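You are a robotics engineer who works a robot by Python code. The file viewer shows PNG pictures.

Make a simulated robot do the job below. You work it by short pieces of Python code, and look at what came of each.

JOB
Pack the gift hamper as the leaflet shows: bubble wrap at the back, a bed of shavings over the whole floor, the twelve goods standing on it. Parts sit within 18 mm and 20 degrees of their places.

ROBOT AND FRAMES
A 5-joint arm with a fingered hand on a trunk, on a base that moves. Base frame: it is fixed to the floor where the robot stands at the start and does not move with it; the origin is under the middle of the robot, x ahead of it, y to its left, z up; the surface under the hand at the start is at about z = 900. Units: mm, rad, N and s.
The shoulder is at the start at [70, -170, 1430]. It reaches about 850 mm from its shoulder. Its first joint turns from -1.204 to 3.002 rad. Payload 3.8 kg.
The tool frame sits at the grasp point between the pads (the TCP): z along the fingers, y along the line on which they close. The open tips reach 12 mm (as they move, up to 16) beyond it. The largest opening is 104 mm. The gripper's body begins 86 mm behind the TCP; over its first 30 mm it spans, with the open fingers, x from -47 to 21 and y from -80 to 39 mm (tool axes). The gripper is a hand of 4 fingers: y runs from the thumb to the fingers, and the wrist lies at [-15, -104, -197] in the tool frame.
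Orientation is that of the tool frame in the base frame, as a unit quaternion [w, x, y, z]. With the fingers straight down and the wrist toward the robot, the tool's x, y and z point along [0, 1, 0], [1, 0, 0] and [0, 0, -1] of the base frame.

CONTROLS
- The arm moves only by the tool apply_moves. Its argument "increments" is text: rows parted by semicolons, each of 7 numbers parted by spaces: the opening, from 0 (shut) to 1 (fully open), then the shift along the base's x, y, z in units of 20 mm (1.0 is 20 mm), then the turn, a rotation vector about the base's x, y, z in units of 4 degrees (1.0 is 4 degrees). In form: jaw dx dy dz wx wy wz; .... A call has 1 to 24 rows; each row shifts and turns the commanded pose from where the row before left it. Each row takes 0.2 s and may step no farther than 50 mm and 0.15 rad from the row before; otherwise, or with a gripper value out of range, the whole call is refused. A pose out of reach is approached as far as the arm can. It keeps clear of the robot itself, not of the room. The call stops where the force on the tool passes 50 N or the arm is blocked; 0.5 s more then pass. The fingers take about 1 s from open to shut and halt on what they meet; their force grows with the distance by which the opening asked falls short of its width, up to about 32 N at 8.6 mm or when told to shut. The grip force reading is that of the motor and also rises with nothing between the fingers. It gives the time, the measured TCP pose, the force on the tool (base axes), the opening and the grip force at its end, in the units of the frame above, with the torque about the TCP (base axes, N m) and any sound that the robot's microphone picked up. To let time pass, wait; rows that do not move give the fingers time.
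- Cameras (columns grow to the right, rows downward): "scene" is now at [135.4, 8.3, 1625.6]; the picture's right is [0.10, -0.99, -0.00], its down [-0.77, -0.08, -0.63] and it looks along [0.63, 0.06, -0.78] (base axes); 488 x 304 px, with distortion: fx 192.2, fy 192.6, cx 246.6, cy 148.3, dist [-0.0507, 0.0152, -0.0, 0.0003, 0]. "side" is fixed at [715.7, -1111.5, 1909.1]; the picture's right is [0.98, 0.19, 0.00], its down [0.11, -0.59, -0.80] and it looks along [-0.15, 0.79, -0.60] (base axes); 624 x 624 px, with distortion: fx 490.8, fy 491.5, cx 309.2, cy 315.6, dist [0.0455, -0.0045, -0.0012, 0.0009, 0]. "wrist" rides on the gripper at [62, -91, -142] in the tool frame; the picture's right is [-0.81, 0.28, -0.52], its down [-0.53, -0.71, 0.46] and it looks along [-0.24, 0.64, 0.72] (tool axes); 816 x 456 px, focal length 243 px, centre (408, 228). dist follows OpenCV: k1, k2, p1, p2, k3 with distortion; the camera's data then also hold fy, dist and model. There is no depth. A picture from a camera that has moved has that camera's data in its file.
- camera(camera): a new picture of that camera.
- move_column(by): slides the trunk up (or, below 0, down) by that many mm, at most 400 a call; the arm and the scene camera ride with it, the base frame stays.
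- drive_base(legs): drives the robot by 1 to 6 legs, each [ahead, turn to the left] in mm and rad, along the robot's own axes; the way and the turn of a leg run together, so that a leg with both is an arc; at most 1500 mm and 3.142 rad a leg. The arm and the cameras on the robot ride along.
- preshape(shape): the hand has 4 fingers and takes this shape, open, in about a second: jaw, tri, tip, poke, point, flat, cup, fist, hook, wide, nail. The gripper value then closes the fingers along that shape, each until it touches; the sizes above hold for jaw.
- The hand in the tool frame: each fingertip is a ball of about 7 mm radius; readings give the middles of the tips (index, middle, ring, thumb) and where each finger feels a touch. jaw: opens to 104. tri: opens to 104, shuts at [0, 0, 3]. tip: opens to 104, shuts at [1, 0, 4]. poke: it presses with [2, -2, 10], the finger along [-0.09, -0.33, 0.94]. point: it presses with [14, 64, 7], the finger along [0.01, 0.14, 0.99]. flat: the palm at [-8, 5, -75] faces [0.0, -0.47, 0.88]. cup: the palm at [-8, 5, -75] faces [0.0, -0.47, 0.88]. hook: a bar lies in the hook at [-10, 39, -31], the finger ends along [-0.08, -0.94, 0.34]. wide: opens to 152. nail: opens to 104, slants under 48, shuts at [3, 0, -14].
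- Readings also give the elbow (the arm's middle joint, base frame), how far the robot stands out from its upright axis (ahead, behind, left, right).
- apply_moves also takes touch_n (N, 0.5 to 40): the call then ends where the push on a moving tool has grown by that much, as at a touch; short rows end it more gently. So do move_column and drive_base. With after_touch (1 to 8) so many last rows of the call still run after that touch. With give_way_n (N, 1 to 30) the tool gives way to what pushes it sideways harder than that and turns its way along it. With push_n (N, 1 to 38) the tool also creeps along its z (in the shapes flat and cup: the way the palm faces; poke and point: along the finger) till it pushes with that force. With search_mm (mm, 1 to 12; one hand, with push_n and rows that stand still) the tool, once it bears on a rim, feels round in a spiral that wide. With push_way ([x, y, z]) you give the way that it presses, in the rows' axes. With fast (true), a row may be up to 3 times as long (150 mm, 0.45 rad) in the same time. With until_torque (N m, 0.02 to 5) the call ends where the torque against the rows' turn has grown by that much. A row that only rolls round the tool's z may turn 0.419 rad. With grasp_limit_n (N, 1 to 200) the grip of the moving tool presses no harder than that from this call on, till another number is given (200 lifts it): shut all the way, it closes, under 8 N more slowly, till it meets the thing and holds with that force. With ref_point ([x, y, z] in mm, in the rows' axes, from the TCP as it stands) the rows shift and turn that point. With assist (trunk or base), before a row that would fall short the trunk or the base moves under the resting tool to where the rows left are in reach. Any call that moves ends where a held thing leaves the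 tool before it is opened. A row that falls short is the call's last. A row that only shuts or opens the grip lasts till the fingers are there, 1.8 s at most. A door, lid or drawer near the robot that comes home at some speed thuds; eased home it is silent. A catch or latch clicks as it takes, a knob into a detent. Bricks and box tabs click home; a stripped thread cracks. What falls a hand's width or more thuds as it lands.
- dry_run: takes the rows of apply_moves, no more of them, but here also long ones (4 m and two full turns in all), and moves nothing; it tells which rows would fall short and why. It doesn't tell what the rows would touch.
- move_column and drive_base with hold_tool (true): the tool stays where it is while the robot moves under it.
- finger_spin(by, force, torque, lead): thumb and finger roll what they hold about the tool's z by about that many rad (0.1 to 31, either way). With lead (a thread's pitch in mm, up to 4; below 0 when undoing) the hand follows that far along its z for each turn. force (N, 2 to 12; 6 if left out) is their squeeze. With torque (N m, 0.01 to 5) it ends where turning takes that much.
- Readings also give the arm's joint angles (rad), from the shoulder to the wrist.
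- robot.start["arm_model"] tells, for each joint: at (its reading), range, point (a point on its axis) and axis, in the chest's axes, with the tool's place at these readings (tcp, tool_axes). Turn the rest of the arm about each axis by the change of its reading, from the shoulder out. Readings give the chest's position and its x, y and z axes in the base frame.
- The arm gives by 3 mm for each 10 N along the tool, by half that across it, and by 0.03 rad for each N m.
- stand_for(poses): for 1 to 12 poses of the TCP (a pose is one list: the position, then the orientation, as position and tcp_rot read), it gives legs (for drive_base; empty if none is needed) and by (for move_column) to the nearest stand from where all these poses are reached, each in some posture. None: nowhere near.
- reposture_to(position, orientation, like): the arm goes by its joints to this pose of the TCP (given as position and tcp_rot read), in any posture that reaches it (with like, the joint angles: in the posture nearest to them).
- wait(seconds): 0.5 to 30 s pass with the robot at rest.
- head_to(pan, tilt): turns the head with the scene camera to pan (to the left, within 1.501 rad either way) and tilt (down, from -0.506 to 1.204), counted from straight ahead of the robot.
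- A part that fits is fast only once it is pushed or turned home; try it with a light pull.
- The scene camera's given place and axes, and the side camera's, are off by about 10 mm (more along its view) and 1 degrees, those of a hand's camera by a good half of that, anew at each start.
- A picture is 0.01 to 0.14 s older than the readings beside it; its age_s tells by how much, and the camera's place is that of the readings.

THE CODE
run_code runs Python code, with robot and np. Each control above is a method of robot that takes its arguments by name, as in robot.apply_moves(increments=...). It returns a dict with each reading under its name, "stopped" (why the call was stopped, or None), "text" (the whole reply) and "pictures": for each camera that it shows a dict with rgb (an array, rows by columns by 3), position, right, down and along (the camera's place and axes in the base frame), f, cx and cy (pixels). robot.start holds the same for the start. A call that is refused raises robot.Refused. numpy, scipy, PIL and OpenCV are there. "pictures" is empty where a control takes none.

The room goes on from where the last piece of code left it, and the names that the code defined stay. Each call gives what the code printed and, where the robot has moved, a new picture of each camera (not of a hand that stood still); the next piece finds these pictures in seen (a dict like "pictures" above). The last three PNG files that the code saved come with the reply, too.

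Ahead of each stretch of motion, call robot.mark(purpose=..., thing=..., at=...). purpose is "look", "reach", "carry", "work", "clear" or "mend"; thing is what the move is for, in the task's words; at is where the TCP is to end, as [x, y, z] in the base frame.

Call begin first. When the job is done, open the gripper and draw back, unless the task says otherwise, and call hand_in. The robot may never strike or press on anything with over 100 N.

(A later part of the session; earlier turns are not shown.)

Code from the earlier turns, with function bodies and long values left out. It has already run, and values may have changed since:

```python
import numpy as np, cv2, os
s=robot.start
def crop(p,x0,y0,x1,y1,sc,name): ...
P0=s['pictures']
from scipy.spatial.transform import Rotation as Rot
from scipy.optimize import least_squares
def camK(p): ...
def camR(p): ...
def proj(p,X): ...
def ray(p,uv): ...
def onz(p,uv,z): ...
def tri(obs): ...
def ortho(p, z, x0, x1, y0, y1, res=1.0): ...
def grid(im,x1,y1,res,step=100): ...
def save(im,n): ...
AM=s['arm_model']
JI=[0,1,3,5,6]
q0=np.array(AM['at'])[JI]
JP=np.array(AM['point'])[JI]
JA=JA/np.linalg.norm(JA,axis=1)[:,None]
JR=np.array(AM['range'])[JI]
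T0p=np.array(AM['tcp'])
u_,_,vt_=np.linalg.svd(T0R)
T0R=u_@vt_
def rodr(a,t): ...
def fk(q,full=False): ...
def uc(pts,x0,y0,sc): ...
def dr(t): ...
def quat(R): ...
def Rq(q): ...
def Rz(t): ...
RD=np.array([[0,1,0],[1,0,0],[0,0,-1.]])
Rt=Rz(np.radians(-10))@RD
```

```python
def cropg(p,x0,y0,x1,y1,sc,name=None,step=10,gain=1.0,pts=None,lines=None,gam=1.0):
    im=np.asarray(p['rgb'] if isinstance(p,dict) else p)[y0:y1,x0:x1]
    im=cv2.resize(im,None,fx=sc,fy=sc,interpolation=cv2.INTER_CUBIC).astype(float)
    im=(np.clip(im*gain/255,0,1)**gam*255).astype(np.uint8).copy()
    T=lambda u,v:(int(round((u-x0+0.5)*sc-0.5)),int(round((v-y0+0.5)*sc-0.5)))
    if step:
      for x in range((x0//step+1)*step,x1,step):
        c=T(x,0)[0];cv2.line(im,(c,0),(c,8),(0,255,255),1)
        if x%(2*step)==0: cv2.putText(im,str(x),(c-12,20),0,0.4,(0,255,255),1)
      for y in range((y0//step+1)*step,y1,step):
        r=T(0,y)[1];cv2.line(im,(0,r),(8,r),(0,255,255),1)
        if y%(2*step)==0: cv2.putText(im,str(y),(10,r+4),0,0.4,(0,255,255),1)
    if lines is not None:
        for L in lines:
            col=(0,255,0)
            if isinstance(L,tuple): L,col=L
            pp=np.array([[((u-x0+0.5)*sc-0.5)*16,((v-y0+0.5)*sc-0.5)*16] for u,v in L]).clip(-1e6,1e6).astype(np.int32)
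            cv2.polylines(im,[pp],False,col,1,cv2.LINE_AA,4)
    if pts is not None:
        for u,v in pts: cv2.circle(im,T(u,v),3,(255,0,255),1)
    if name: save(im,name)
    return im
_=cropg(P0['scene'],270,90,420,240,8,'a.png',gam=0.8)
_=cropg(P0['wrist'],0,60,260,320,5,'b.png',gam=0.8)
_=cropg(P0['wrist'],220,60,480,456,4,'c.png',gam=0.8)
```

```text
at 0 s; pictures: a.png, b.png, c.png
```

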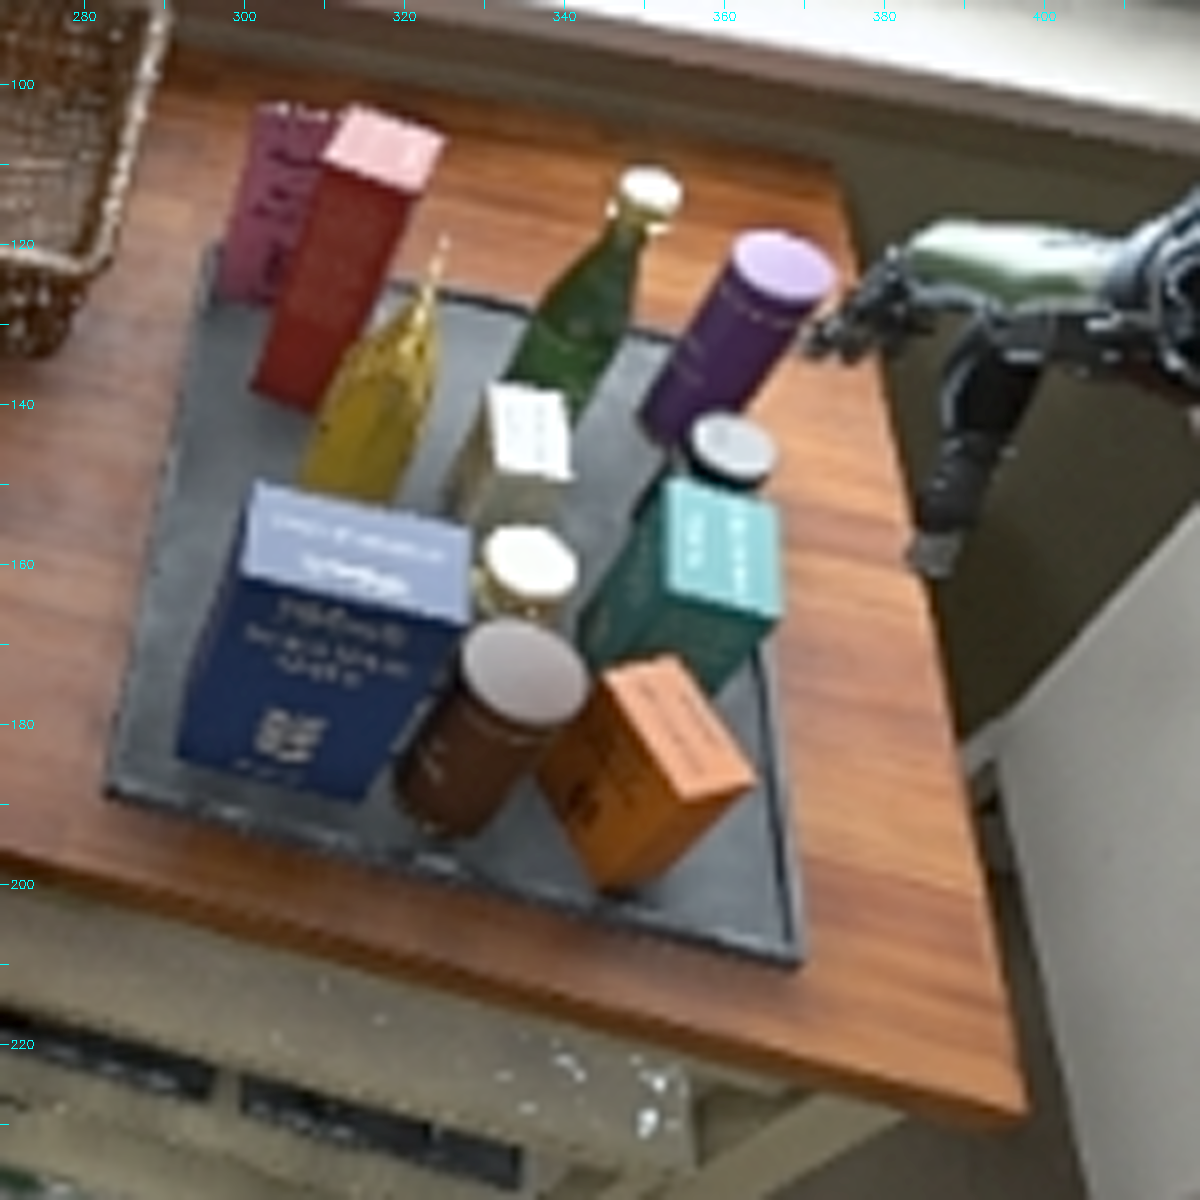

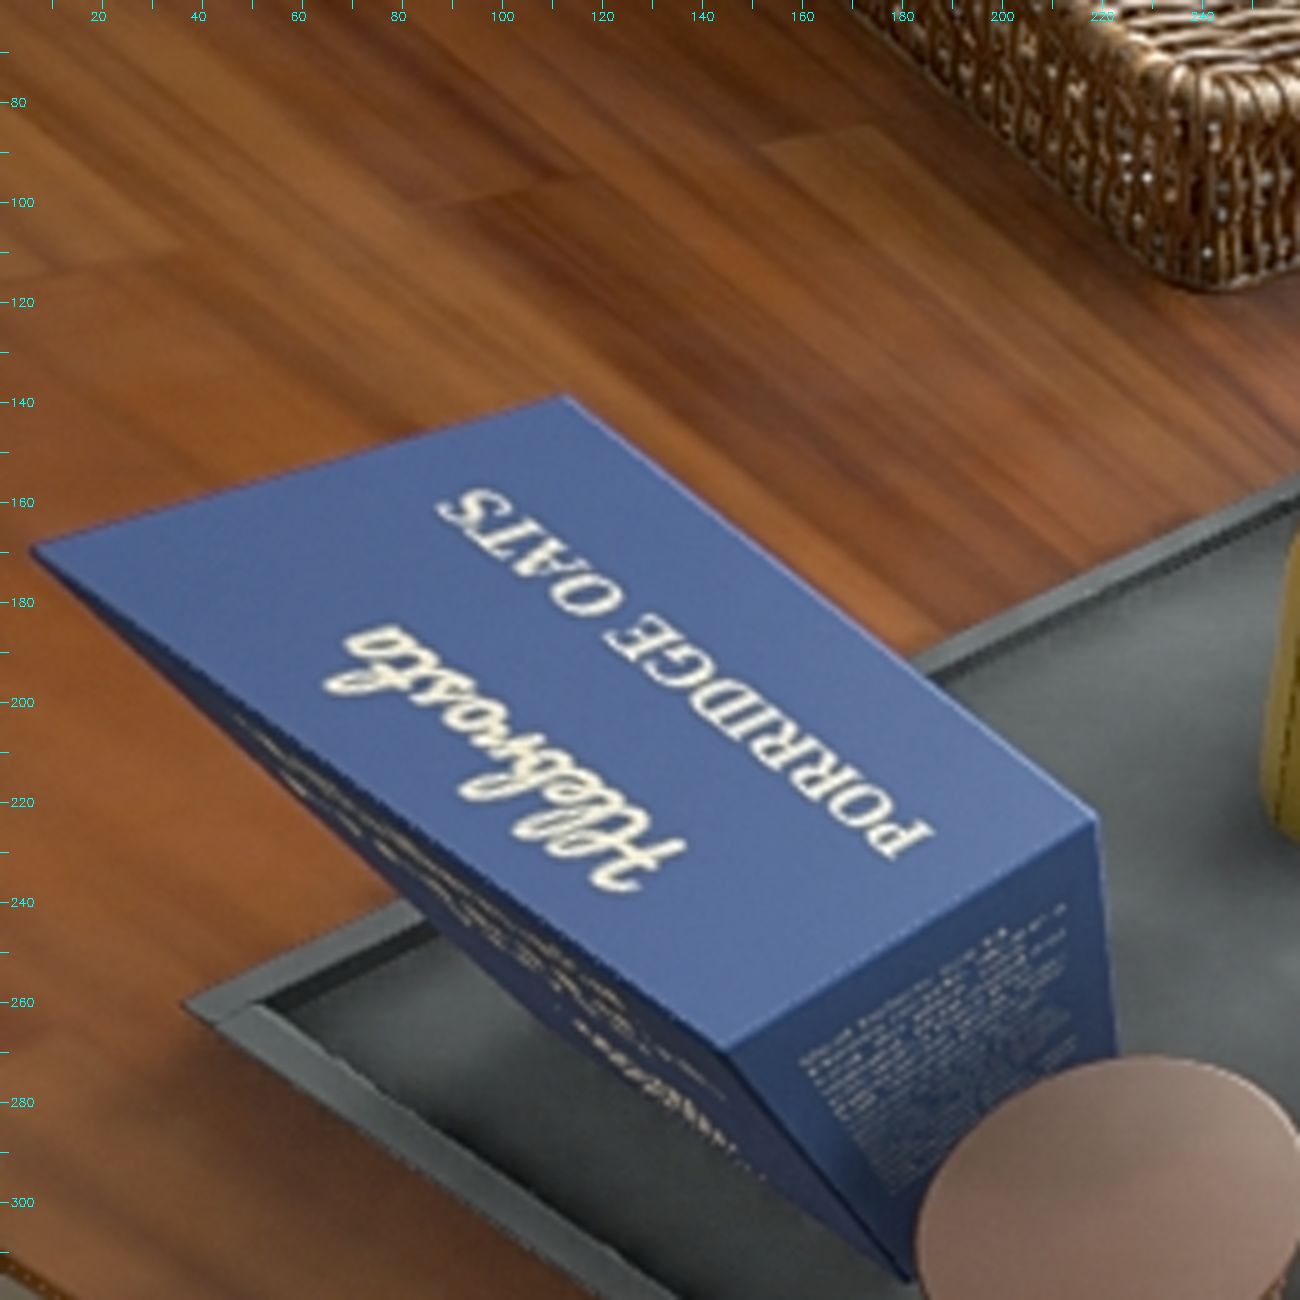

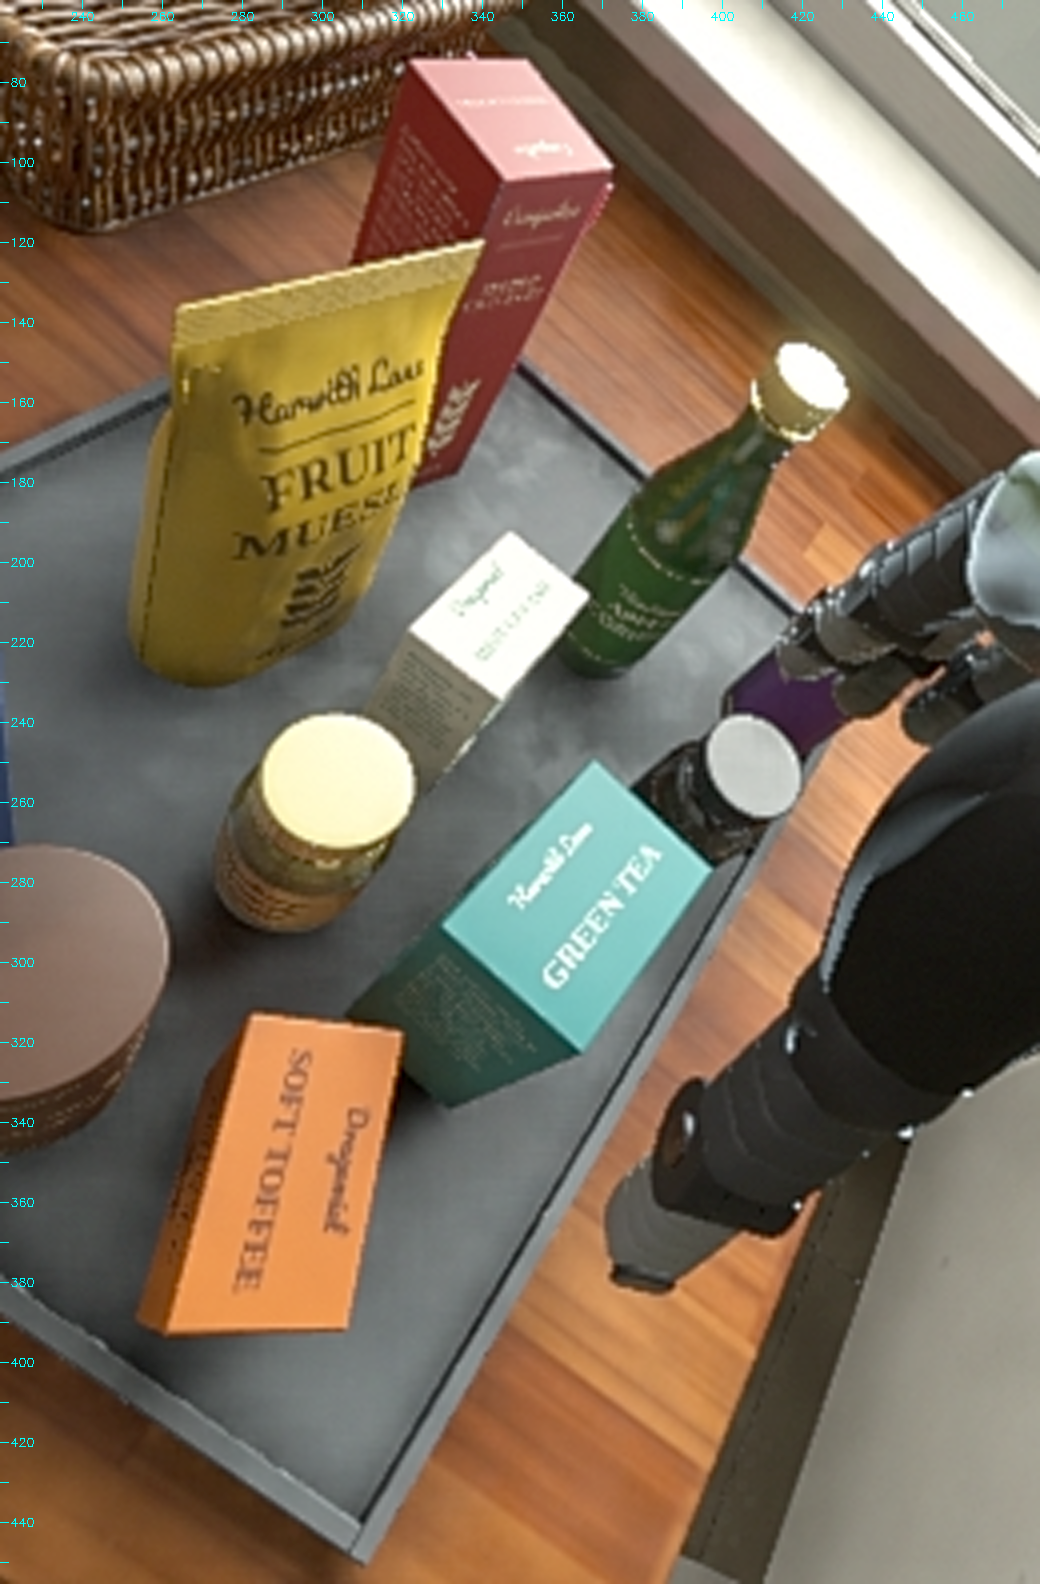

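```python
_=cropg(P0['side'],250,340,400,520,8,'a.png',gam=0.8)
_=cropg(P0['side'],350,360,490,560,7,'b.png',gam=0.8)
_=cropg(P0['side'],365,195,585,425,6,'c.png',gam=0.7)
```

```text
at 0 s; pictures: a.png, b.png, c.png
```

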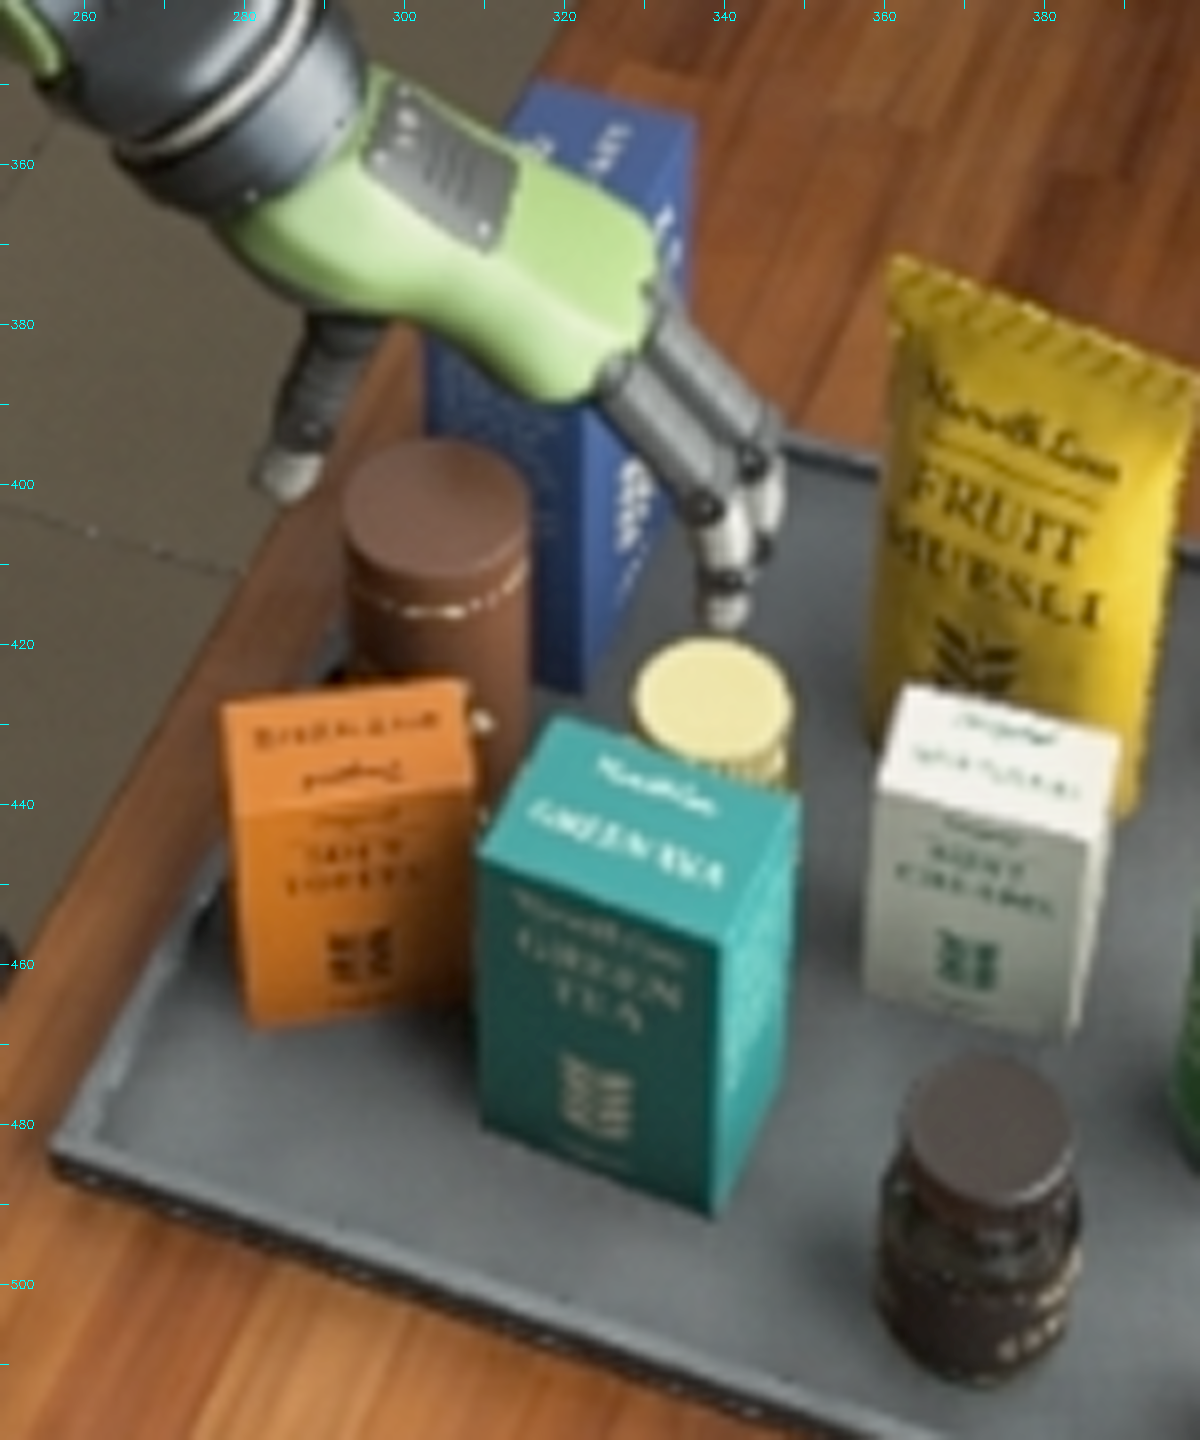

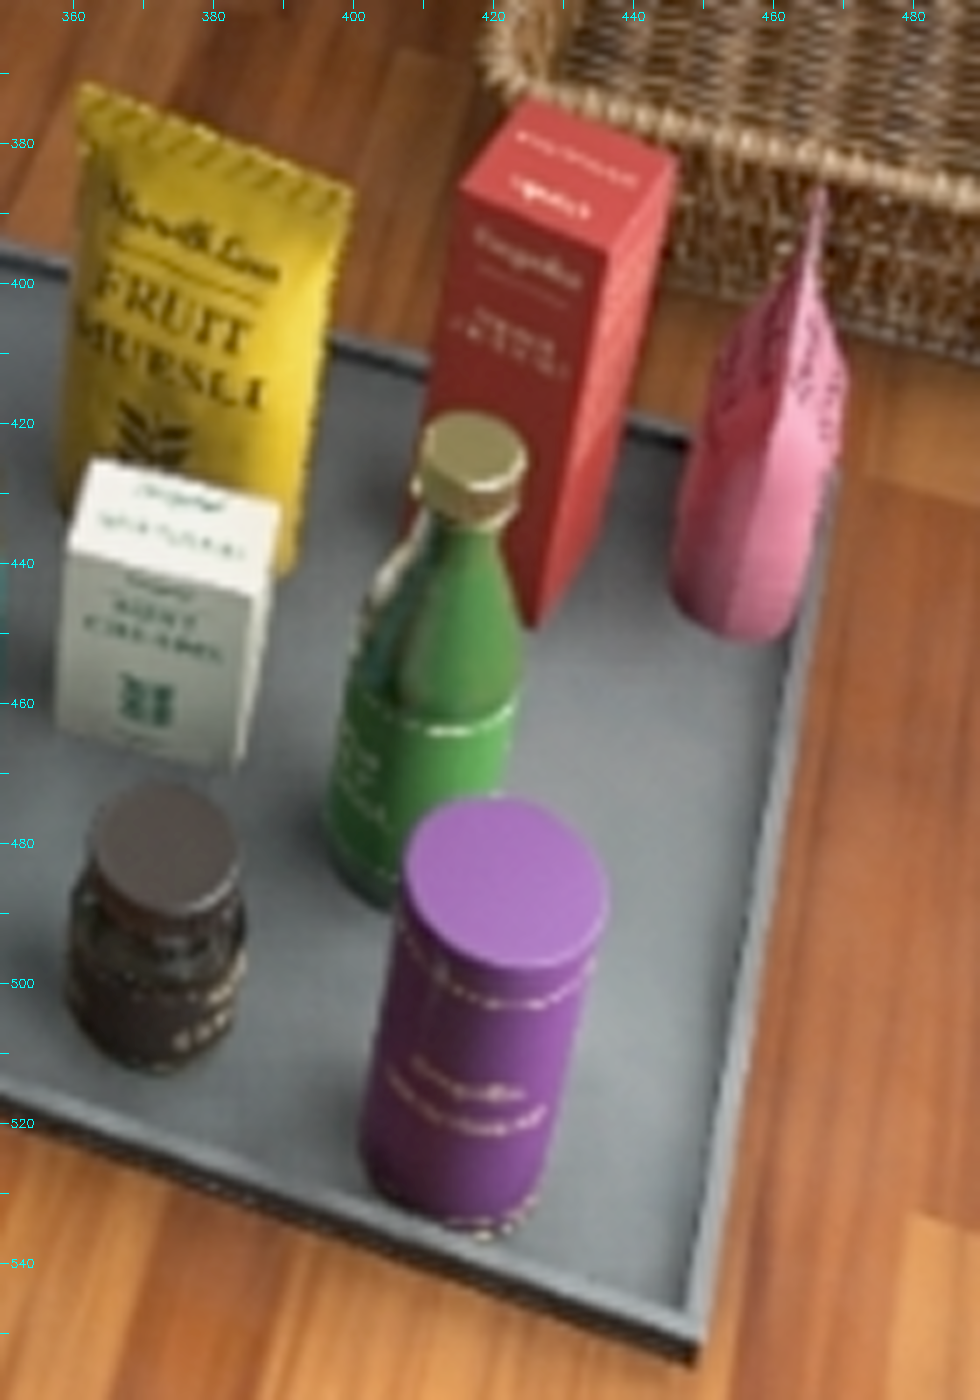

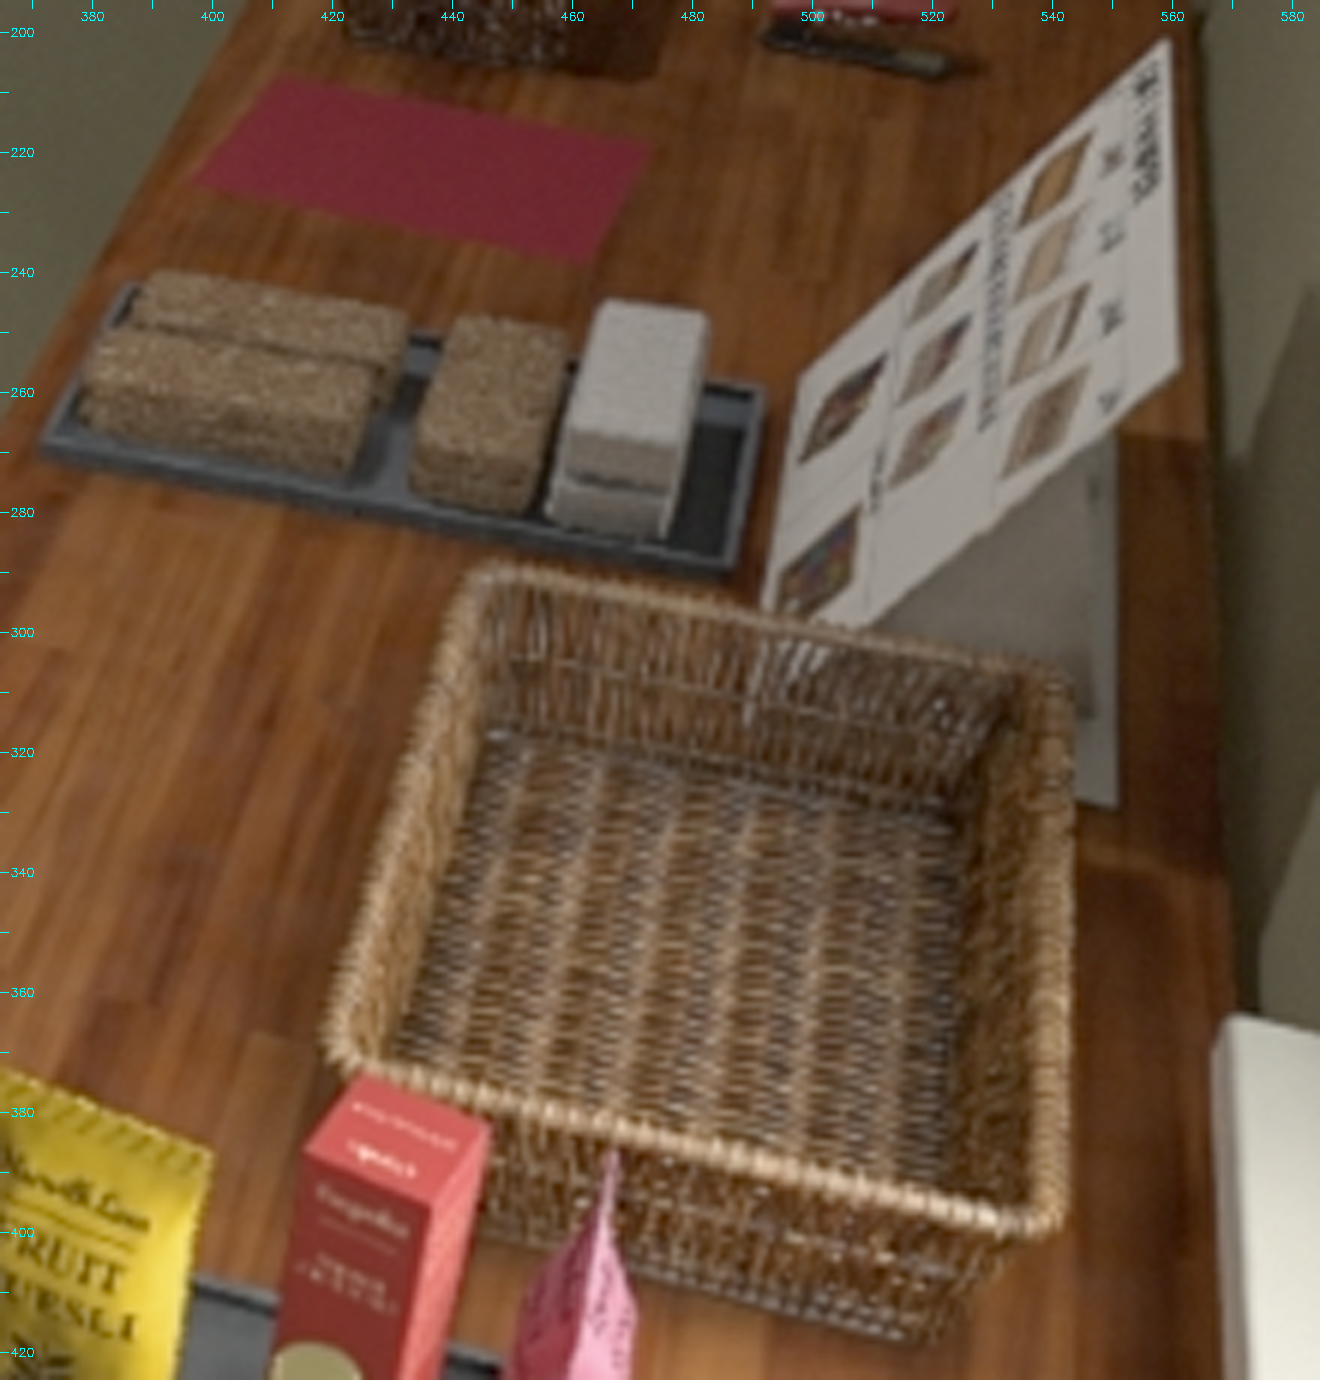

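```python
FR={}   # frames: name -> (camera name, picture dict)
for c in P0: FR[c+'0']=(c,P0[c])
OBS=[]  # (frame, point name, uv, sigma)
def addobs(fr,x0,y0,sc,d,sig=0.5):
    for k,v in d.items(): OBS.append((fr,k,uc([v],x0,y0,sc)[0],sig))
addobs('side0',250,340,8,dict(oNL=(538,80),oFL=(696,121),fNL=(222,705),fFL=(463,680),fFR=(474,780),fNR=(237,812),tNL=(557,714),tFL=(800,795),tFR=(722,942),tNR=(480,853),tbNR=(483,1128),
  mNL=(903,686),mFL=(1121,735),mFR=(1097,843),mNR=(877,790),honey=(713,700),brown=(436,508),dark=(990,1126),trNR=(50,1148)))
addobs('side0',350,360,7,dict(rNL=(527,95),rFL=(680,157),rFR=(607,250),rNR=(460,185),uN=(78,83),uF=(355,190),bottle=(473,451),purple=(506,882)))
addobs('scene0',270,90,8,dict(oFL=(256,481),oFR=(470,524),oNR=(469,626),oNL=(240,572),obNR=(360,800),fFL=(603,671),fFR=(675,654),fNR=(756,780),fNL=(685,800),fbNL=(600,892),tFL=(667,478),tFR=(773,492),tNR=(781,619),tNL=(670,592),
  mFL=(487,382),mFR=(560,390),mNR=(573,480),mNL=(498,469),rFL=(350,104),rFR=(446,133),rNR=(418,193),rNL=(320,160),honey=(529,560),brown=(524,670),dark=(733,447),purple=(784,265),bottle=(650,189),trNL=(104,790),trNR=(803,957),cNR=(1027,1108)))
addobs('wrist0',0,60,5,dict(oNL=(28,550),oFL=(567,393),oFR=(1098,816),oNR=(728,1051),obNR=(908,1283),trNL=(183,1003)))
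addobs('wrist0',220,60,4,dict(rNL=(411,60),rFL=(527,59),rFR=(613,169),rNR=(503,182),uN=(176,306),uF=(485,240),mFL=(511,531),mFR=(589,595),mNR=(499,698),mNL=(410,627),tFL=(596,759),tFR=(713,871),tNR=(581,1053),tNL=(442,925),tbNR=(448,1108),
  fFL=(252,1012),fFR=(404,1031),fNR=(347,1329),fNL=(168,1333),fbNL=(137,1318),honey=(338,780),dark=(753,766),bottle=(813,377),trNR=(364,1564)))
addobs('side0',0,0,1,dict(cNR=(219.5,522)),1.0)
addobs('side0',365,195,6,dict(lTL=(1170,38),lTR=(1182,368),lBL=(800,377),sNR=(38,441),sFR=(735,566),pNR=(190,183),pFR=(585,264)))
addobs('scene0',90,30,5,dict(lTL=(297,63),lTR=(620,102),sNR=(272,614),pFR=(143,376)),0.7)
addobs('scene0',0,0,1,dict(pNR=(76,137)),1.0)
KNOWN={}
def tipsW(r): return np.array(r['position'])+np.array(r['fingertips'])@Rq(r['tcp_rot']).T
tw=tipsW(s);KNOWN['th0']=tw[3];KNOWN['ri0']=tw[2];KNOWN['in0']=tw[0];KNOWN['mi0']=tw[1]
addobs('side0',250,340,8,dict(th0=(285,478),ri0=(725,606)),1.0)
addobs('scene0',270,90,8,dict(th0=(936,553)),1.0)
addobs('wrist0',220,60,4,dict(th0=(643,1240),in0=(808,650),mi0=(865,685),ri0=(932,712)),3)
CAL={c:np.zeros(6) for c in ['scene','side','wrist']}
def corr(p,c,x=None):
    x=CAL[c] if x is None else x
    R=camR(p);q=dict(p)
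    R2=Rot.from_rotvec(x[:3]).as_matrix()@R
    q['position']=np.array(p['position'])+x[3:]@R
    q['right'],q['down'],q['along']=R2
    return q
def F(fr): return corr(FR[fr][1],FR[fr][0])
SAMEZ=[['oNL','oFL','oFR','oNR'],['fNL','fFL','fFR','fNR'],['tNL','tFL','tFR','tNR'],['mNL','mFL','mFR','mNR'],['rNL','rFL','rFR','rNR'],['trNL','trNR'],['tbNR','obNR','fbNL'],['cNR','pNR','pFR'],['lTL','lTR'],['uN','uF']]
def BA(verbose=True):
    from collections import Counter
    cnt=Counter(o[1] for o in OBS)
    names=[k for k in cnt if cnt[k]>=2 and k not in KNOWN]
    X0=np.array([tri([(F(o[0]),o[2]) for o in OBS if o[1]==k])[0] for k in names])
    idx={k:i for i,k in enumerate(names)};cs=['scene','side','wrist']
    ob=[o for o in OBS if o[1] in idx or o[1] in KNOWN]
    byf={}
    for o in ob: byf.setdefault(o[0],[]).append(o)
    sg={'scene':[0.012]*3+[7,7,10],'side':[0.012]*3+[7,7,10],'wrist':[0.007]*3+[4,4,6]}
    def res(x,det=False):
        X=x[18:].reshape(-1,3);r=[];D=[]
        for fr,oo in byf.items():
            c,p=FR[fr];q=corr(p,c,x[6*cs.index(c):6*cs.index(c)+6])
            e=proj(q,[KNOWN[o[1]] if o[1] in KNOWN else X[idx[o[1]]] for o in oo])-np.array([o[2] for o in oo])
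            r.append((e/np.array([o[3] for o in oo])[:,None]).ravel())
            if det: D+= [(fr,o[1],ee.round(1)) for o,ee in zip(oo,e) if np.linalg.norm(ee)>2.5*o[3]]
        for i,c in enumerate(cs): r.append(x[6*i:6*i+6]/np.array(sg[c]))
        for g in SAMEZ:
            z=np.array([X[idx[k],2] for k in g if k in idx]);r.append((z-z.mean())/0.5)
        return D if det else np.concatenate(r)
    x0=np.r_[np.concatenate([CAL[c] for c in cs]),X0.ravel()]
    so=least_squares(res,x0,loss='soft_l1',x_scale=np.r_[np.tile([.01]*3+[5]*3,3),np.ones(X0.size)*3])
    for i,c in enumerate(cs): CAL[c]=so.x[6*i:6*i+6].copy()
    if verbose:
        cov=np.linalg.inv(so.jac.T@so.jac);sd=np.sqrt(np.diag(cov))
        for i,c in enumerate(cs): print(c,np.degrees(CAL[c][:3]),CAL[c][3:],'+-',np.degrees(sd[6*i:6*i+3]),sd[6*i+3:6*i+6])
        print(res(so.x,True),so.cost)
    return {k:so.x[18:].reshape(-1,3)[i] for k,i in idx.items()}
PT=BA()
for k,v in PT.items(): print(k,v.round(1))
```

```text
scene [-0.463 -0.372 -0.18 ] [-0.871 -4.37  -2.177] +- [0.287 0.316 0.253] [5.164 4.601 6.754]
side [-0.154 -0.138 -0.477] [ 1.953 -1.904 19.515] +- [0.193 0.289 0.284] [ 5.267  3.737 10.046]
wrist [0.032 0.087 0.153] [ 1.273 -4.762 -2.313] +- [0.277 0.29  0.253] [1.528 1.598 2.264]
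[('scene0', 'tFR', array([0.5, 1.6]))] 23.3639109905933
oNL [ 553.6 -142.5 1075.3]
oFL [ 607.3 -152.2 1075.4]
fNL [ 498.  -354.8 1006.7]
fFL [ 564.  -332.1 1006.6]
fFR [ 576.  -369.3 1006.8]
fNR [ 510.7 -391.3 1006.6]
tNL [ 597.8 -361.5 1031.8]
tFL [ 668.5 -378.8 1031.9]
tFR [ 654.9 -430.1 1031.9]
tNR [ 584.9 -412.1 1031.7]
tbNR [ 585.1 -411.1  907.1]
mNL [ 693.8 -306.4 1001. ]
mFL [ 756.4 -314.6 1001. ]
mFR [ 751.4 -353.3 1000.8]
mNR [ 688.7 -344.7 1000.9]
honey [ 637.1 -315.4  993.1]
brown [ 548.  -284.3 1025.2]
dark [ 728.8 -446.   993.1]
trNR [ 465.2 -445.5  915.2]
rNL [ 824.8 -204.9 1095.9]
rFL [ 873.7 -226.  1095.9]
rFR [ 849.3 -274.5 1096.1]
rNR [ 801.7 -252.6 1095.7]
uN [ 675.4 -225.7 1096.8]
uF [ 768.8 -262.4 1096.7]
bottle [ 806.5 -374.1 1105.1]
purple [ 823.  -478.1 1045.7]
oFR [ 588.5 -249.5 1075.4]
oNR [ 535.9 -240.3 1075.3]
obNR [ 535.5 -238.3  907.2]
fbNL [ 498.  -353.7  907.2]
trNL [ 529.7 -104.1  915.2]
cNR [ 408.2 -541.4  897.7]
lTL [1285.9  708.5 1166.1]
lTR [1208.5  296.5 1166.2]
sNR [648.3 547.1 921.3]
pNR [728.4 982.7 897.7]
pFR [1011.4  896.4  897.7]
at 0 s; pictures: none, as the robot has not moved
```

```python
e1=onz(F('side0'),[(219.5,522),(300,377.5),(350,288),(413,176)],899);print(e1)
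e2=onz(F('scene0'),[(398,228),(270,195),(150,165),(50,141)],899);print(e2)
for e in (e1,e2): print(np.degrees(np.arctan2(e[0,0]-e[-1,0],e[-1,1]-e[0,1])))
PHI=np.radians(-10.3)
RC=Rz(PHI)
def toC(X): return np.array(X,float)@RC
def toB(X): return np.array(X,float)@RC.T
print(toC(e1),toC(e2))
for k in ['cNR','trNL','trNR','lTL','lTR','sNR']: print(k,toC(PT[k]))
sd=F('side0');sc_=F('scene0')
for n,a,b in [('NL',(480,570),(567,392)),('FL',(1065,675),(662,245)),('FR',(1048,1222),(1000,298)),('NR',(335,1055),(957,468)),('bwNR',(572,427),(405,372)),('bwFR',(690,440),(432,335)),('bwNL',(603,300),(277,338))]:
    X,e=tri([(sd,uc([a],365,195,6)[0]),(sc_,uc([b],90,30,5)[0])]);print(n,toC(X),e)
print(toC(onz(sd,uc([(487,730),(965,812),(925,1340),(1115,807),(800,377)],365,195,6),903)))
print(toC(onz(sc_,uc([(565,365),(925,520),(605,460)],90,30,5),901)))
print('floor',toC(onz(sc_,uc([(165,175),(655,328),(680,335)],150,180,4),0)))
print('wall',toC(onz(sd,[(570,340),(565,193)],899)))
def orthoC(p,z,a0,a1,b0,b1,res=1.0,gam=0.8):
    xs=np.arange(a1,a0,-res);ys=np.arange(b1,b0,-res)
    Y,X=np.meshgrid(ys,xs)
    W=toB(np.c_[X.ravel(),Y.ravel(),np.full(X.size,z)])
    uv=proj(p,W).reshape(X.shape+(2,)).astype(np.float32)
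    front=((W-p['position'])@p['along']).reshape(X.shape)>1
    im=cv2.remap(np.asarray(p['rgb']),uv[...,0],uv[...,1],cv2.INTER_CUBIC)
    im[~front]=0
    return ((im/255.)**gam*255).astype(np.uint8)
save(np.vstack([grid(orthoC(q,899,400,1300,-550,1050,1.4),1300,1050,1.4) for q in (sd,sc_)]),'a.png')
```

```text
[[ 408.811 -542.197  899.   ]
 [ 493.221  -69.899  899.   ]
 [ 582.396  429.031  899.   ]
 [ 792.59  1596.91   899.   ]]
[[ 407.854 -540.557  899.   ]
 [ 500.758  -54.733  899.   ]
 [ 595.47   503.076  899.   ]
 [ 687.627 1104.848  899.   ]]
-10.171286798293
-9.649874379874605
[[ 499.169 -460.363  899.   ]
 [ 497.771   19.416  899.   ]
 [ 496.299  526.251  899.   ]
 [ 494.287 1712.893  899.   ]] [[ 497.934 -458.921  899.   ]
 [ 502.475   35.686  899.   ]
 [ 495.923  601.44   899.   ]
 [ 478.997 1209.992  899.   ]]
cNR [ 498.446 -459.634  897.661]
trNL [539.784  -7.707 915.21 ]
trNR [ 537.406 -355.146  915.23 ]
lTL [1138.46   926.958 1166.134]
lTR [1135.975  507.752 1166.152]
sNR [540.013 654.21  921.272]
NL [ 831.058  463.353 1004.836] [array([-0.4,  0.6]), array([-0.2, -0.4])]
FL [1124.932  469.431 1003.259] [array([-0.3,  0.5]), array([-0.1, -0.3])]
FR [1119.16    55.454 1005.563] [array([ 0. , -0.1]), array([0., 0.])]
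NR [ 829.053   57.893 1001.237] [array([ 0., -0.]), array([0., 0.])]
bwNR [855.846 680.179 973.616] [array([-1.1,  1.8]), array([-0.6, -1.2])]
bwFR [923.106 683.254 976.249] [array([-1.1,  1.8]), array([-0.6, -1.2])]
bwNL [856.414 841.679 982.756] [array([-0.3,  0.5]), array([-0.2, -0.3])]
[[ 851.993  465.062  903.   ]
 [1102.087  478.124  903.   ]
 [1094.988   76.1    903.   ]
 [1176.246  510.284  903.   ]
 [ 987.866  936.335  903.   ]]
[[991.22  556.054 901.   ]
 [851.502  81.489 901.   ]
 [845.05  441.484 901.   ]]
floor [[ 519.353  624.148    0.   ]
 [ 508.805 -386.133    0.   ]
 [ 509.143 -432.468    0.   ]]
wall [[1233.19   477.33   899.   ]
 [1252.481 1721.829  899.   ]]
at 0 s; pictures: a.png
```

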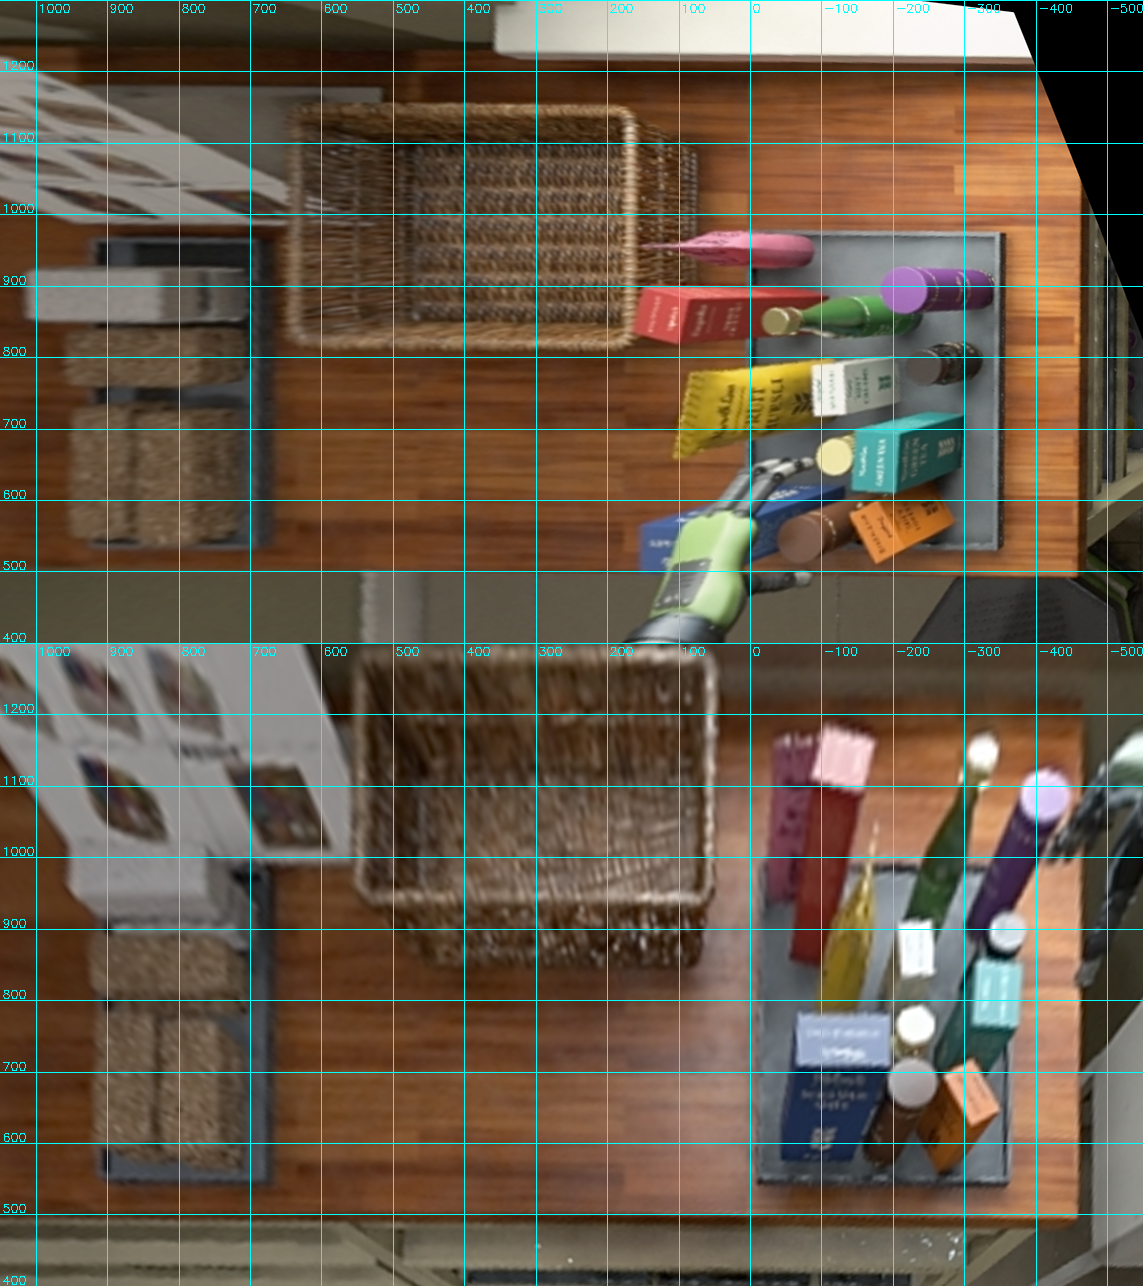

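```python
SH=np.array([69.9,-169.2,0.1]);EF,EU,FU=29.66,339.55,283.45
pz,Rzero=fk(np.zeros(5));WT=Rzero.T@(np.array([69.934,-169.253,-622.89])-pz);RT=Rzero.T@np.array([0,0,-1.]);print(WT,RT)
L1=np.hypot(EF,EU);L2=np.hypot(EF,FU);E0=np.arctan2(EF,EU)+np.arctan2(EF,FU)
QLO=JR[:,0].copy();QHI=JR[:,1].copy()
def wrap(a): return (a+np.pi)%(2*np.pi)-np.pi
def ikv(d,R,br):
    """d: (...,3) wrist minus shoulder in chest axes; R (3,3) or (...,3,3) tool in chest axes. gives q (...,5), g (out of plane), ok"""
    D2=(d**2).sum(-1);c=(D2-L1**2-L2**2)/(2*L1*L2);ok=np.abs(c)<=1
    e=E0+np.arccos(np.clip(c,-1,1))
    Wf=EF-EF*np.cos(e)+FU*np.sin(e);Wu=EU+EF*np.sin(e)+FU*np.cos(e)
    s1=-d[...,1]/Wu;ok&=np.abs(s1)<=1;q1=np.arcsin(np.clip(s1,-1,1))
    if br: q1=np.pi-q1
    qa=np.arctan2(d[...,2],d[...,0])-np.arctan2(-Wu*np.cos(q1),Wf);qa=wrap(qa-0.9)+0.9
    f=np.stack([np.cos(qa),0*qa,np.sin(qa)],-1)
    u=np.stack([np.sin(qa)*np.cos(q1),-np.sin(q1),-np.cos(qa)*np.cos(q1)],-1)
    n=np.cross(f,u)
    r=R@RT;g=(n*r).sum(-1)
    al=np.arctan2((r*f).sum(-1),(r*u).sum(-1));fl=wrap(al-e)
    f2=f*np.cos(al)[...,None]-u*np.sin(al)[...,None]
    x=R[...,:,0];roll=np.arctan2((x*f2).sum(-1),(x*n).sum(-1))
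    return np.stack([qa,q1,e,fl,roll],-1),g,ok
for q in [q0,np.array([1.0,0.4,1.0,-1.2,-0.7]),np.array([1.6,1.4,.5,-1.2,1.7])]:
    p,R=fk(q);d=p+R@WT-SH
    print(q,[ikv(d,R,b)[:2] for b in (0,1)])
```

```text
[ -15.049 -104.468 -197.247] [0.    0.602 0.799]
[-0.925  2.439  1.566  0.005  2.439] [(array([ 0.544,  0.703,  1.566, -1.434,  0.112]), np.float64(0.6435492153756985)), (array([-0.925,  2.438,  1.566,  0.005,  2.438]), np.float64(0.00031244162440668966))]
[ 1.   0.4  1.  -1.2 -0.7] [(array([ 1. ,  0.4,  1. , -1.2, -0.7]), np.float64(-0.0001852821689173889)), (array([-1.169,  2.742,  1.   ,  0.074,  2.135]), np.float64(0.2177647421803042))]
[ 1.6  1.4  0.5 -1.2  1.7] [(array([ 1.602,  1.399,  0.5  , -1.199,  1.699]), np.float64(-0.0013596467933666943)), (array([ 0.331,  1.742,  0.5  , -0.606,  2.699]), np.float64(0.7724648788592271))]
at 0 s; pictures: none, as the robot has not moved
```

```python
def Rx(t): return rodr(np.array([1.,0,0]),t)
def Ry(t): return rodr(np.array([0,1.,0]),t)
def tool(yaw,pitch=0,lean=0):
    """counter axes; yaw: azimuth of tool y (deg). pitch>0: fingers swing toward tool y (wrist goes back). lean: turn about the closing line"""
    return Rz(np.radians(yaw))@Ry(-np.radians(pitch))@Rx(np.radians(lean))@RD
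HS=np.arange(800,1486,2.0)
def solveh(p,R,base,hs=HS):
    Rb=Rz(base[2]);W=Rb.T@(np.array(p,float)+R@WT-np.array([base[0],base[1],0]))-SH
    d=np.c_[np.full(len(hs),W[0]),np.full(len(hs),W[1]),W[2]-hs];Rl=Rb.T@R;out=[]
    for br in (0,1):
        q,g,ok=ikv(d,Rl,br)
        for i in np.where(ok[:-1]&ok[1:]&(g[:-1]*g[1:]<=0)&(np.abs(g[:-1]-g[1:])<0.3))[0]:
            t=g[i]/(g[i]-g[i+1]+1e-15);h=hs[i]+t*(hs[i+1]-hs[i])
            qq,gg,o=ikv(np.array([W[0],W[1],W[2]-h]),Rl,br)
            if (qq>QLO+0.03).all() and (qq<QHI-0.03).all(): out.append((h,qq))
    return out
def armpts(q,base,h):
    p,R,pts,ax=fk(q,True);Rb=Rz(base[2]);o=np.array([base[0],base[1],h])
    return pts@Rb.T+o,Rb@p+o,Rb@R
def show(p,R,th,dbs,ac=180):
    for db in dbs:
        base=(ac,p[1]-db,np.radians(th))
        for h,q in solveh(p,R,base):
            P,_,_=armpts(q,base,h);print('  th',th,'db',db,'h',round(h),'q',q.round(2),'elbow',(P[2]-[0,p[1],0]).round(),'wr',P[3][2].round())
for a,z in [(1065,1100),(970,1040),(880,1000)]:
    print('place',a);show([a,0,z],tool(0),90,range(-200,401,100))
for a,yaw in [(570,0),(590,-61),(690,-90),(690,90),(690,0),(880,-90),(880,90)]:
    print('pick',a,yaw);show([a,0,1020],tool(yaw),90,range(-400,801,100))
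```

```text
place 1065
  th 90 db 0 h 1206 q [ 1.66  1.69  0.35 -1.27 -0.16] elbow [ 686.   25. 1232.] wr 1297.0
  th 90 db 200 h 1234 q [ 1.44  1.4   0.27 -1.19  0.22] elbow [ 684.  -69. 1256.] wr 1297.0
place 970
  th 90 db -200 h 1122 q [ 1.91  1.99  0.76 -1.61 -0.53] elbow [ 659.  130. 1104.] wr 1237.0
  th 90 db -100 h 1033 q [ 1.78  1.83  0.92 -1.82 -0.33] elbow [ 677.   77. 1044.] wr 1237.0
  th 90 db 0 h 994 q [ 1.66  1.69  0.99 -1.91 -0.15] elbow [ 686.   27. 1020.] wr 1237.0
  th 90 db 200 h 1002 q [ 1.45  1.41  0.97 -1.89  0.2 ] elbow [ 684.  -72. 1025.] wr 1237.0
  th 90 db 300 h 1053 q [ 1.33  1.26  0.89 -1.77  0.39] elbow [ 673. -123. 1057.] wr 1237.0
  th 90 db 400 h 1172 q [ 1.17  1.1   0.67 -1.5   0.61] elbow [ 651. -175. 1140.] wr 1237.0
place 880
pick 570 0
  th 90 db 200 h 1472 q [-0.72  0.79  2.34 -1.78  2.06] elbow [ 589. -266. 1272.] wr 1217.0
pick 590 -61
pick 690 -90
pick 690 90
  th 90 db 400 h 1440 q [-0.93  1.7   1.61 -0.04  1.7 ] elbow [ 686. -277. 1443.] wr 1217.0
  th 90 db 500 h 1359 q [-0.93  2.03  1.47  0.1   2.03] elbow [ 654. -293. 1425.] wr 1217.0
  th 90 db 600 h 1243 q [-0.93  2.31  1.15  0.42  2.31] elbow [ 600. -330. 1357.] wr 1217.0
pick 690 0
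  th 90 db -300 h 1415 q [ 2.85  2.47  1.52 -1.76 -1.39] elbow [ 559.  264. 1168.] wr 1217.0
pick 880 -90
pick 880 90
  th 90 db 0 h 1465 q [-0.93  1.08  0.33  1.24  1.08] elbow [ 649.  -39. 1346.] wr 1217.0
  th 90 db 100 h 1484 q [-0.93  1.19  0.61  0.96  1.19] elbow [ 664. -114. 1384.] wr 1217.0
  th 90 db 200 h 1461 q [-0.93  1.34  0.79  0.78  1.34] elbow [ 680. -173. 1391.] wr 1217.0
  th 90 db 400 h 1311 q [-0.93  1.79  0.79  0.78  1.79] elbow [ 680. -252. 1333.] wr 1217.0
at 0 s; pictures: none, as the robot has not moved
```

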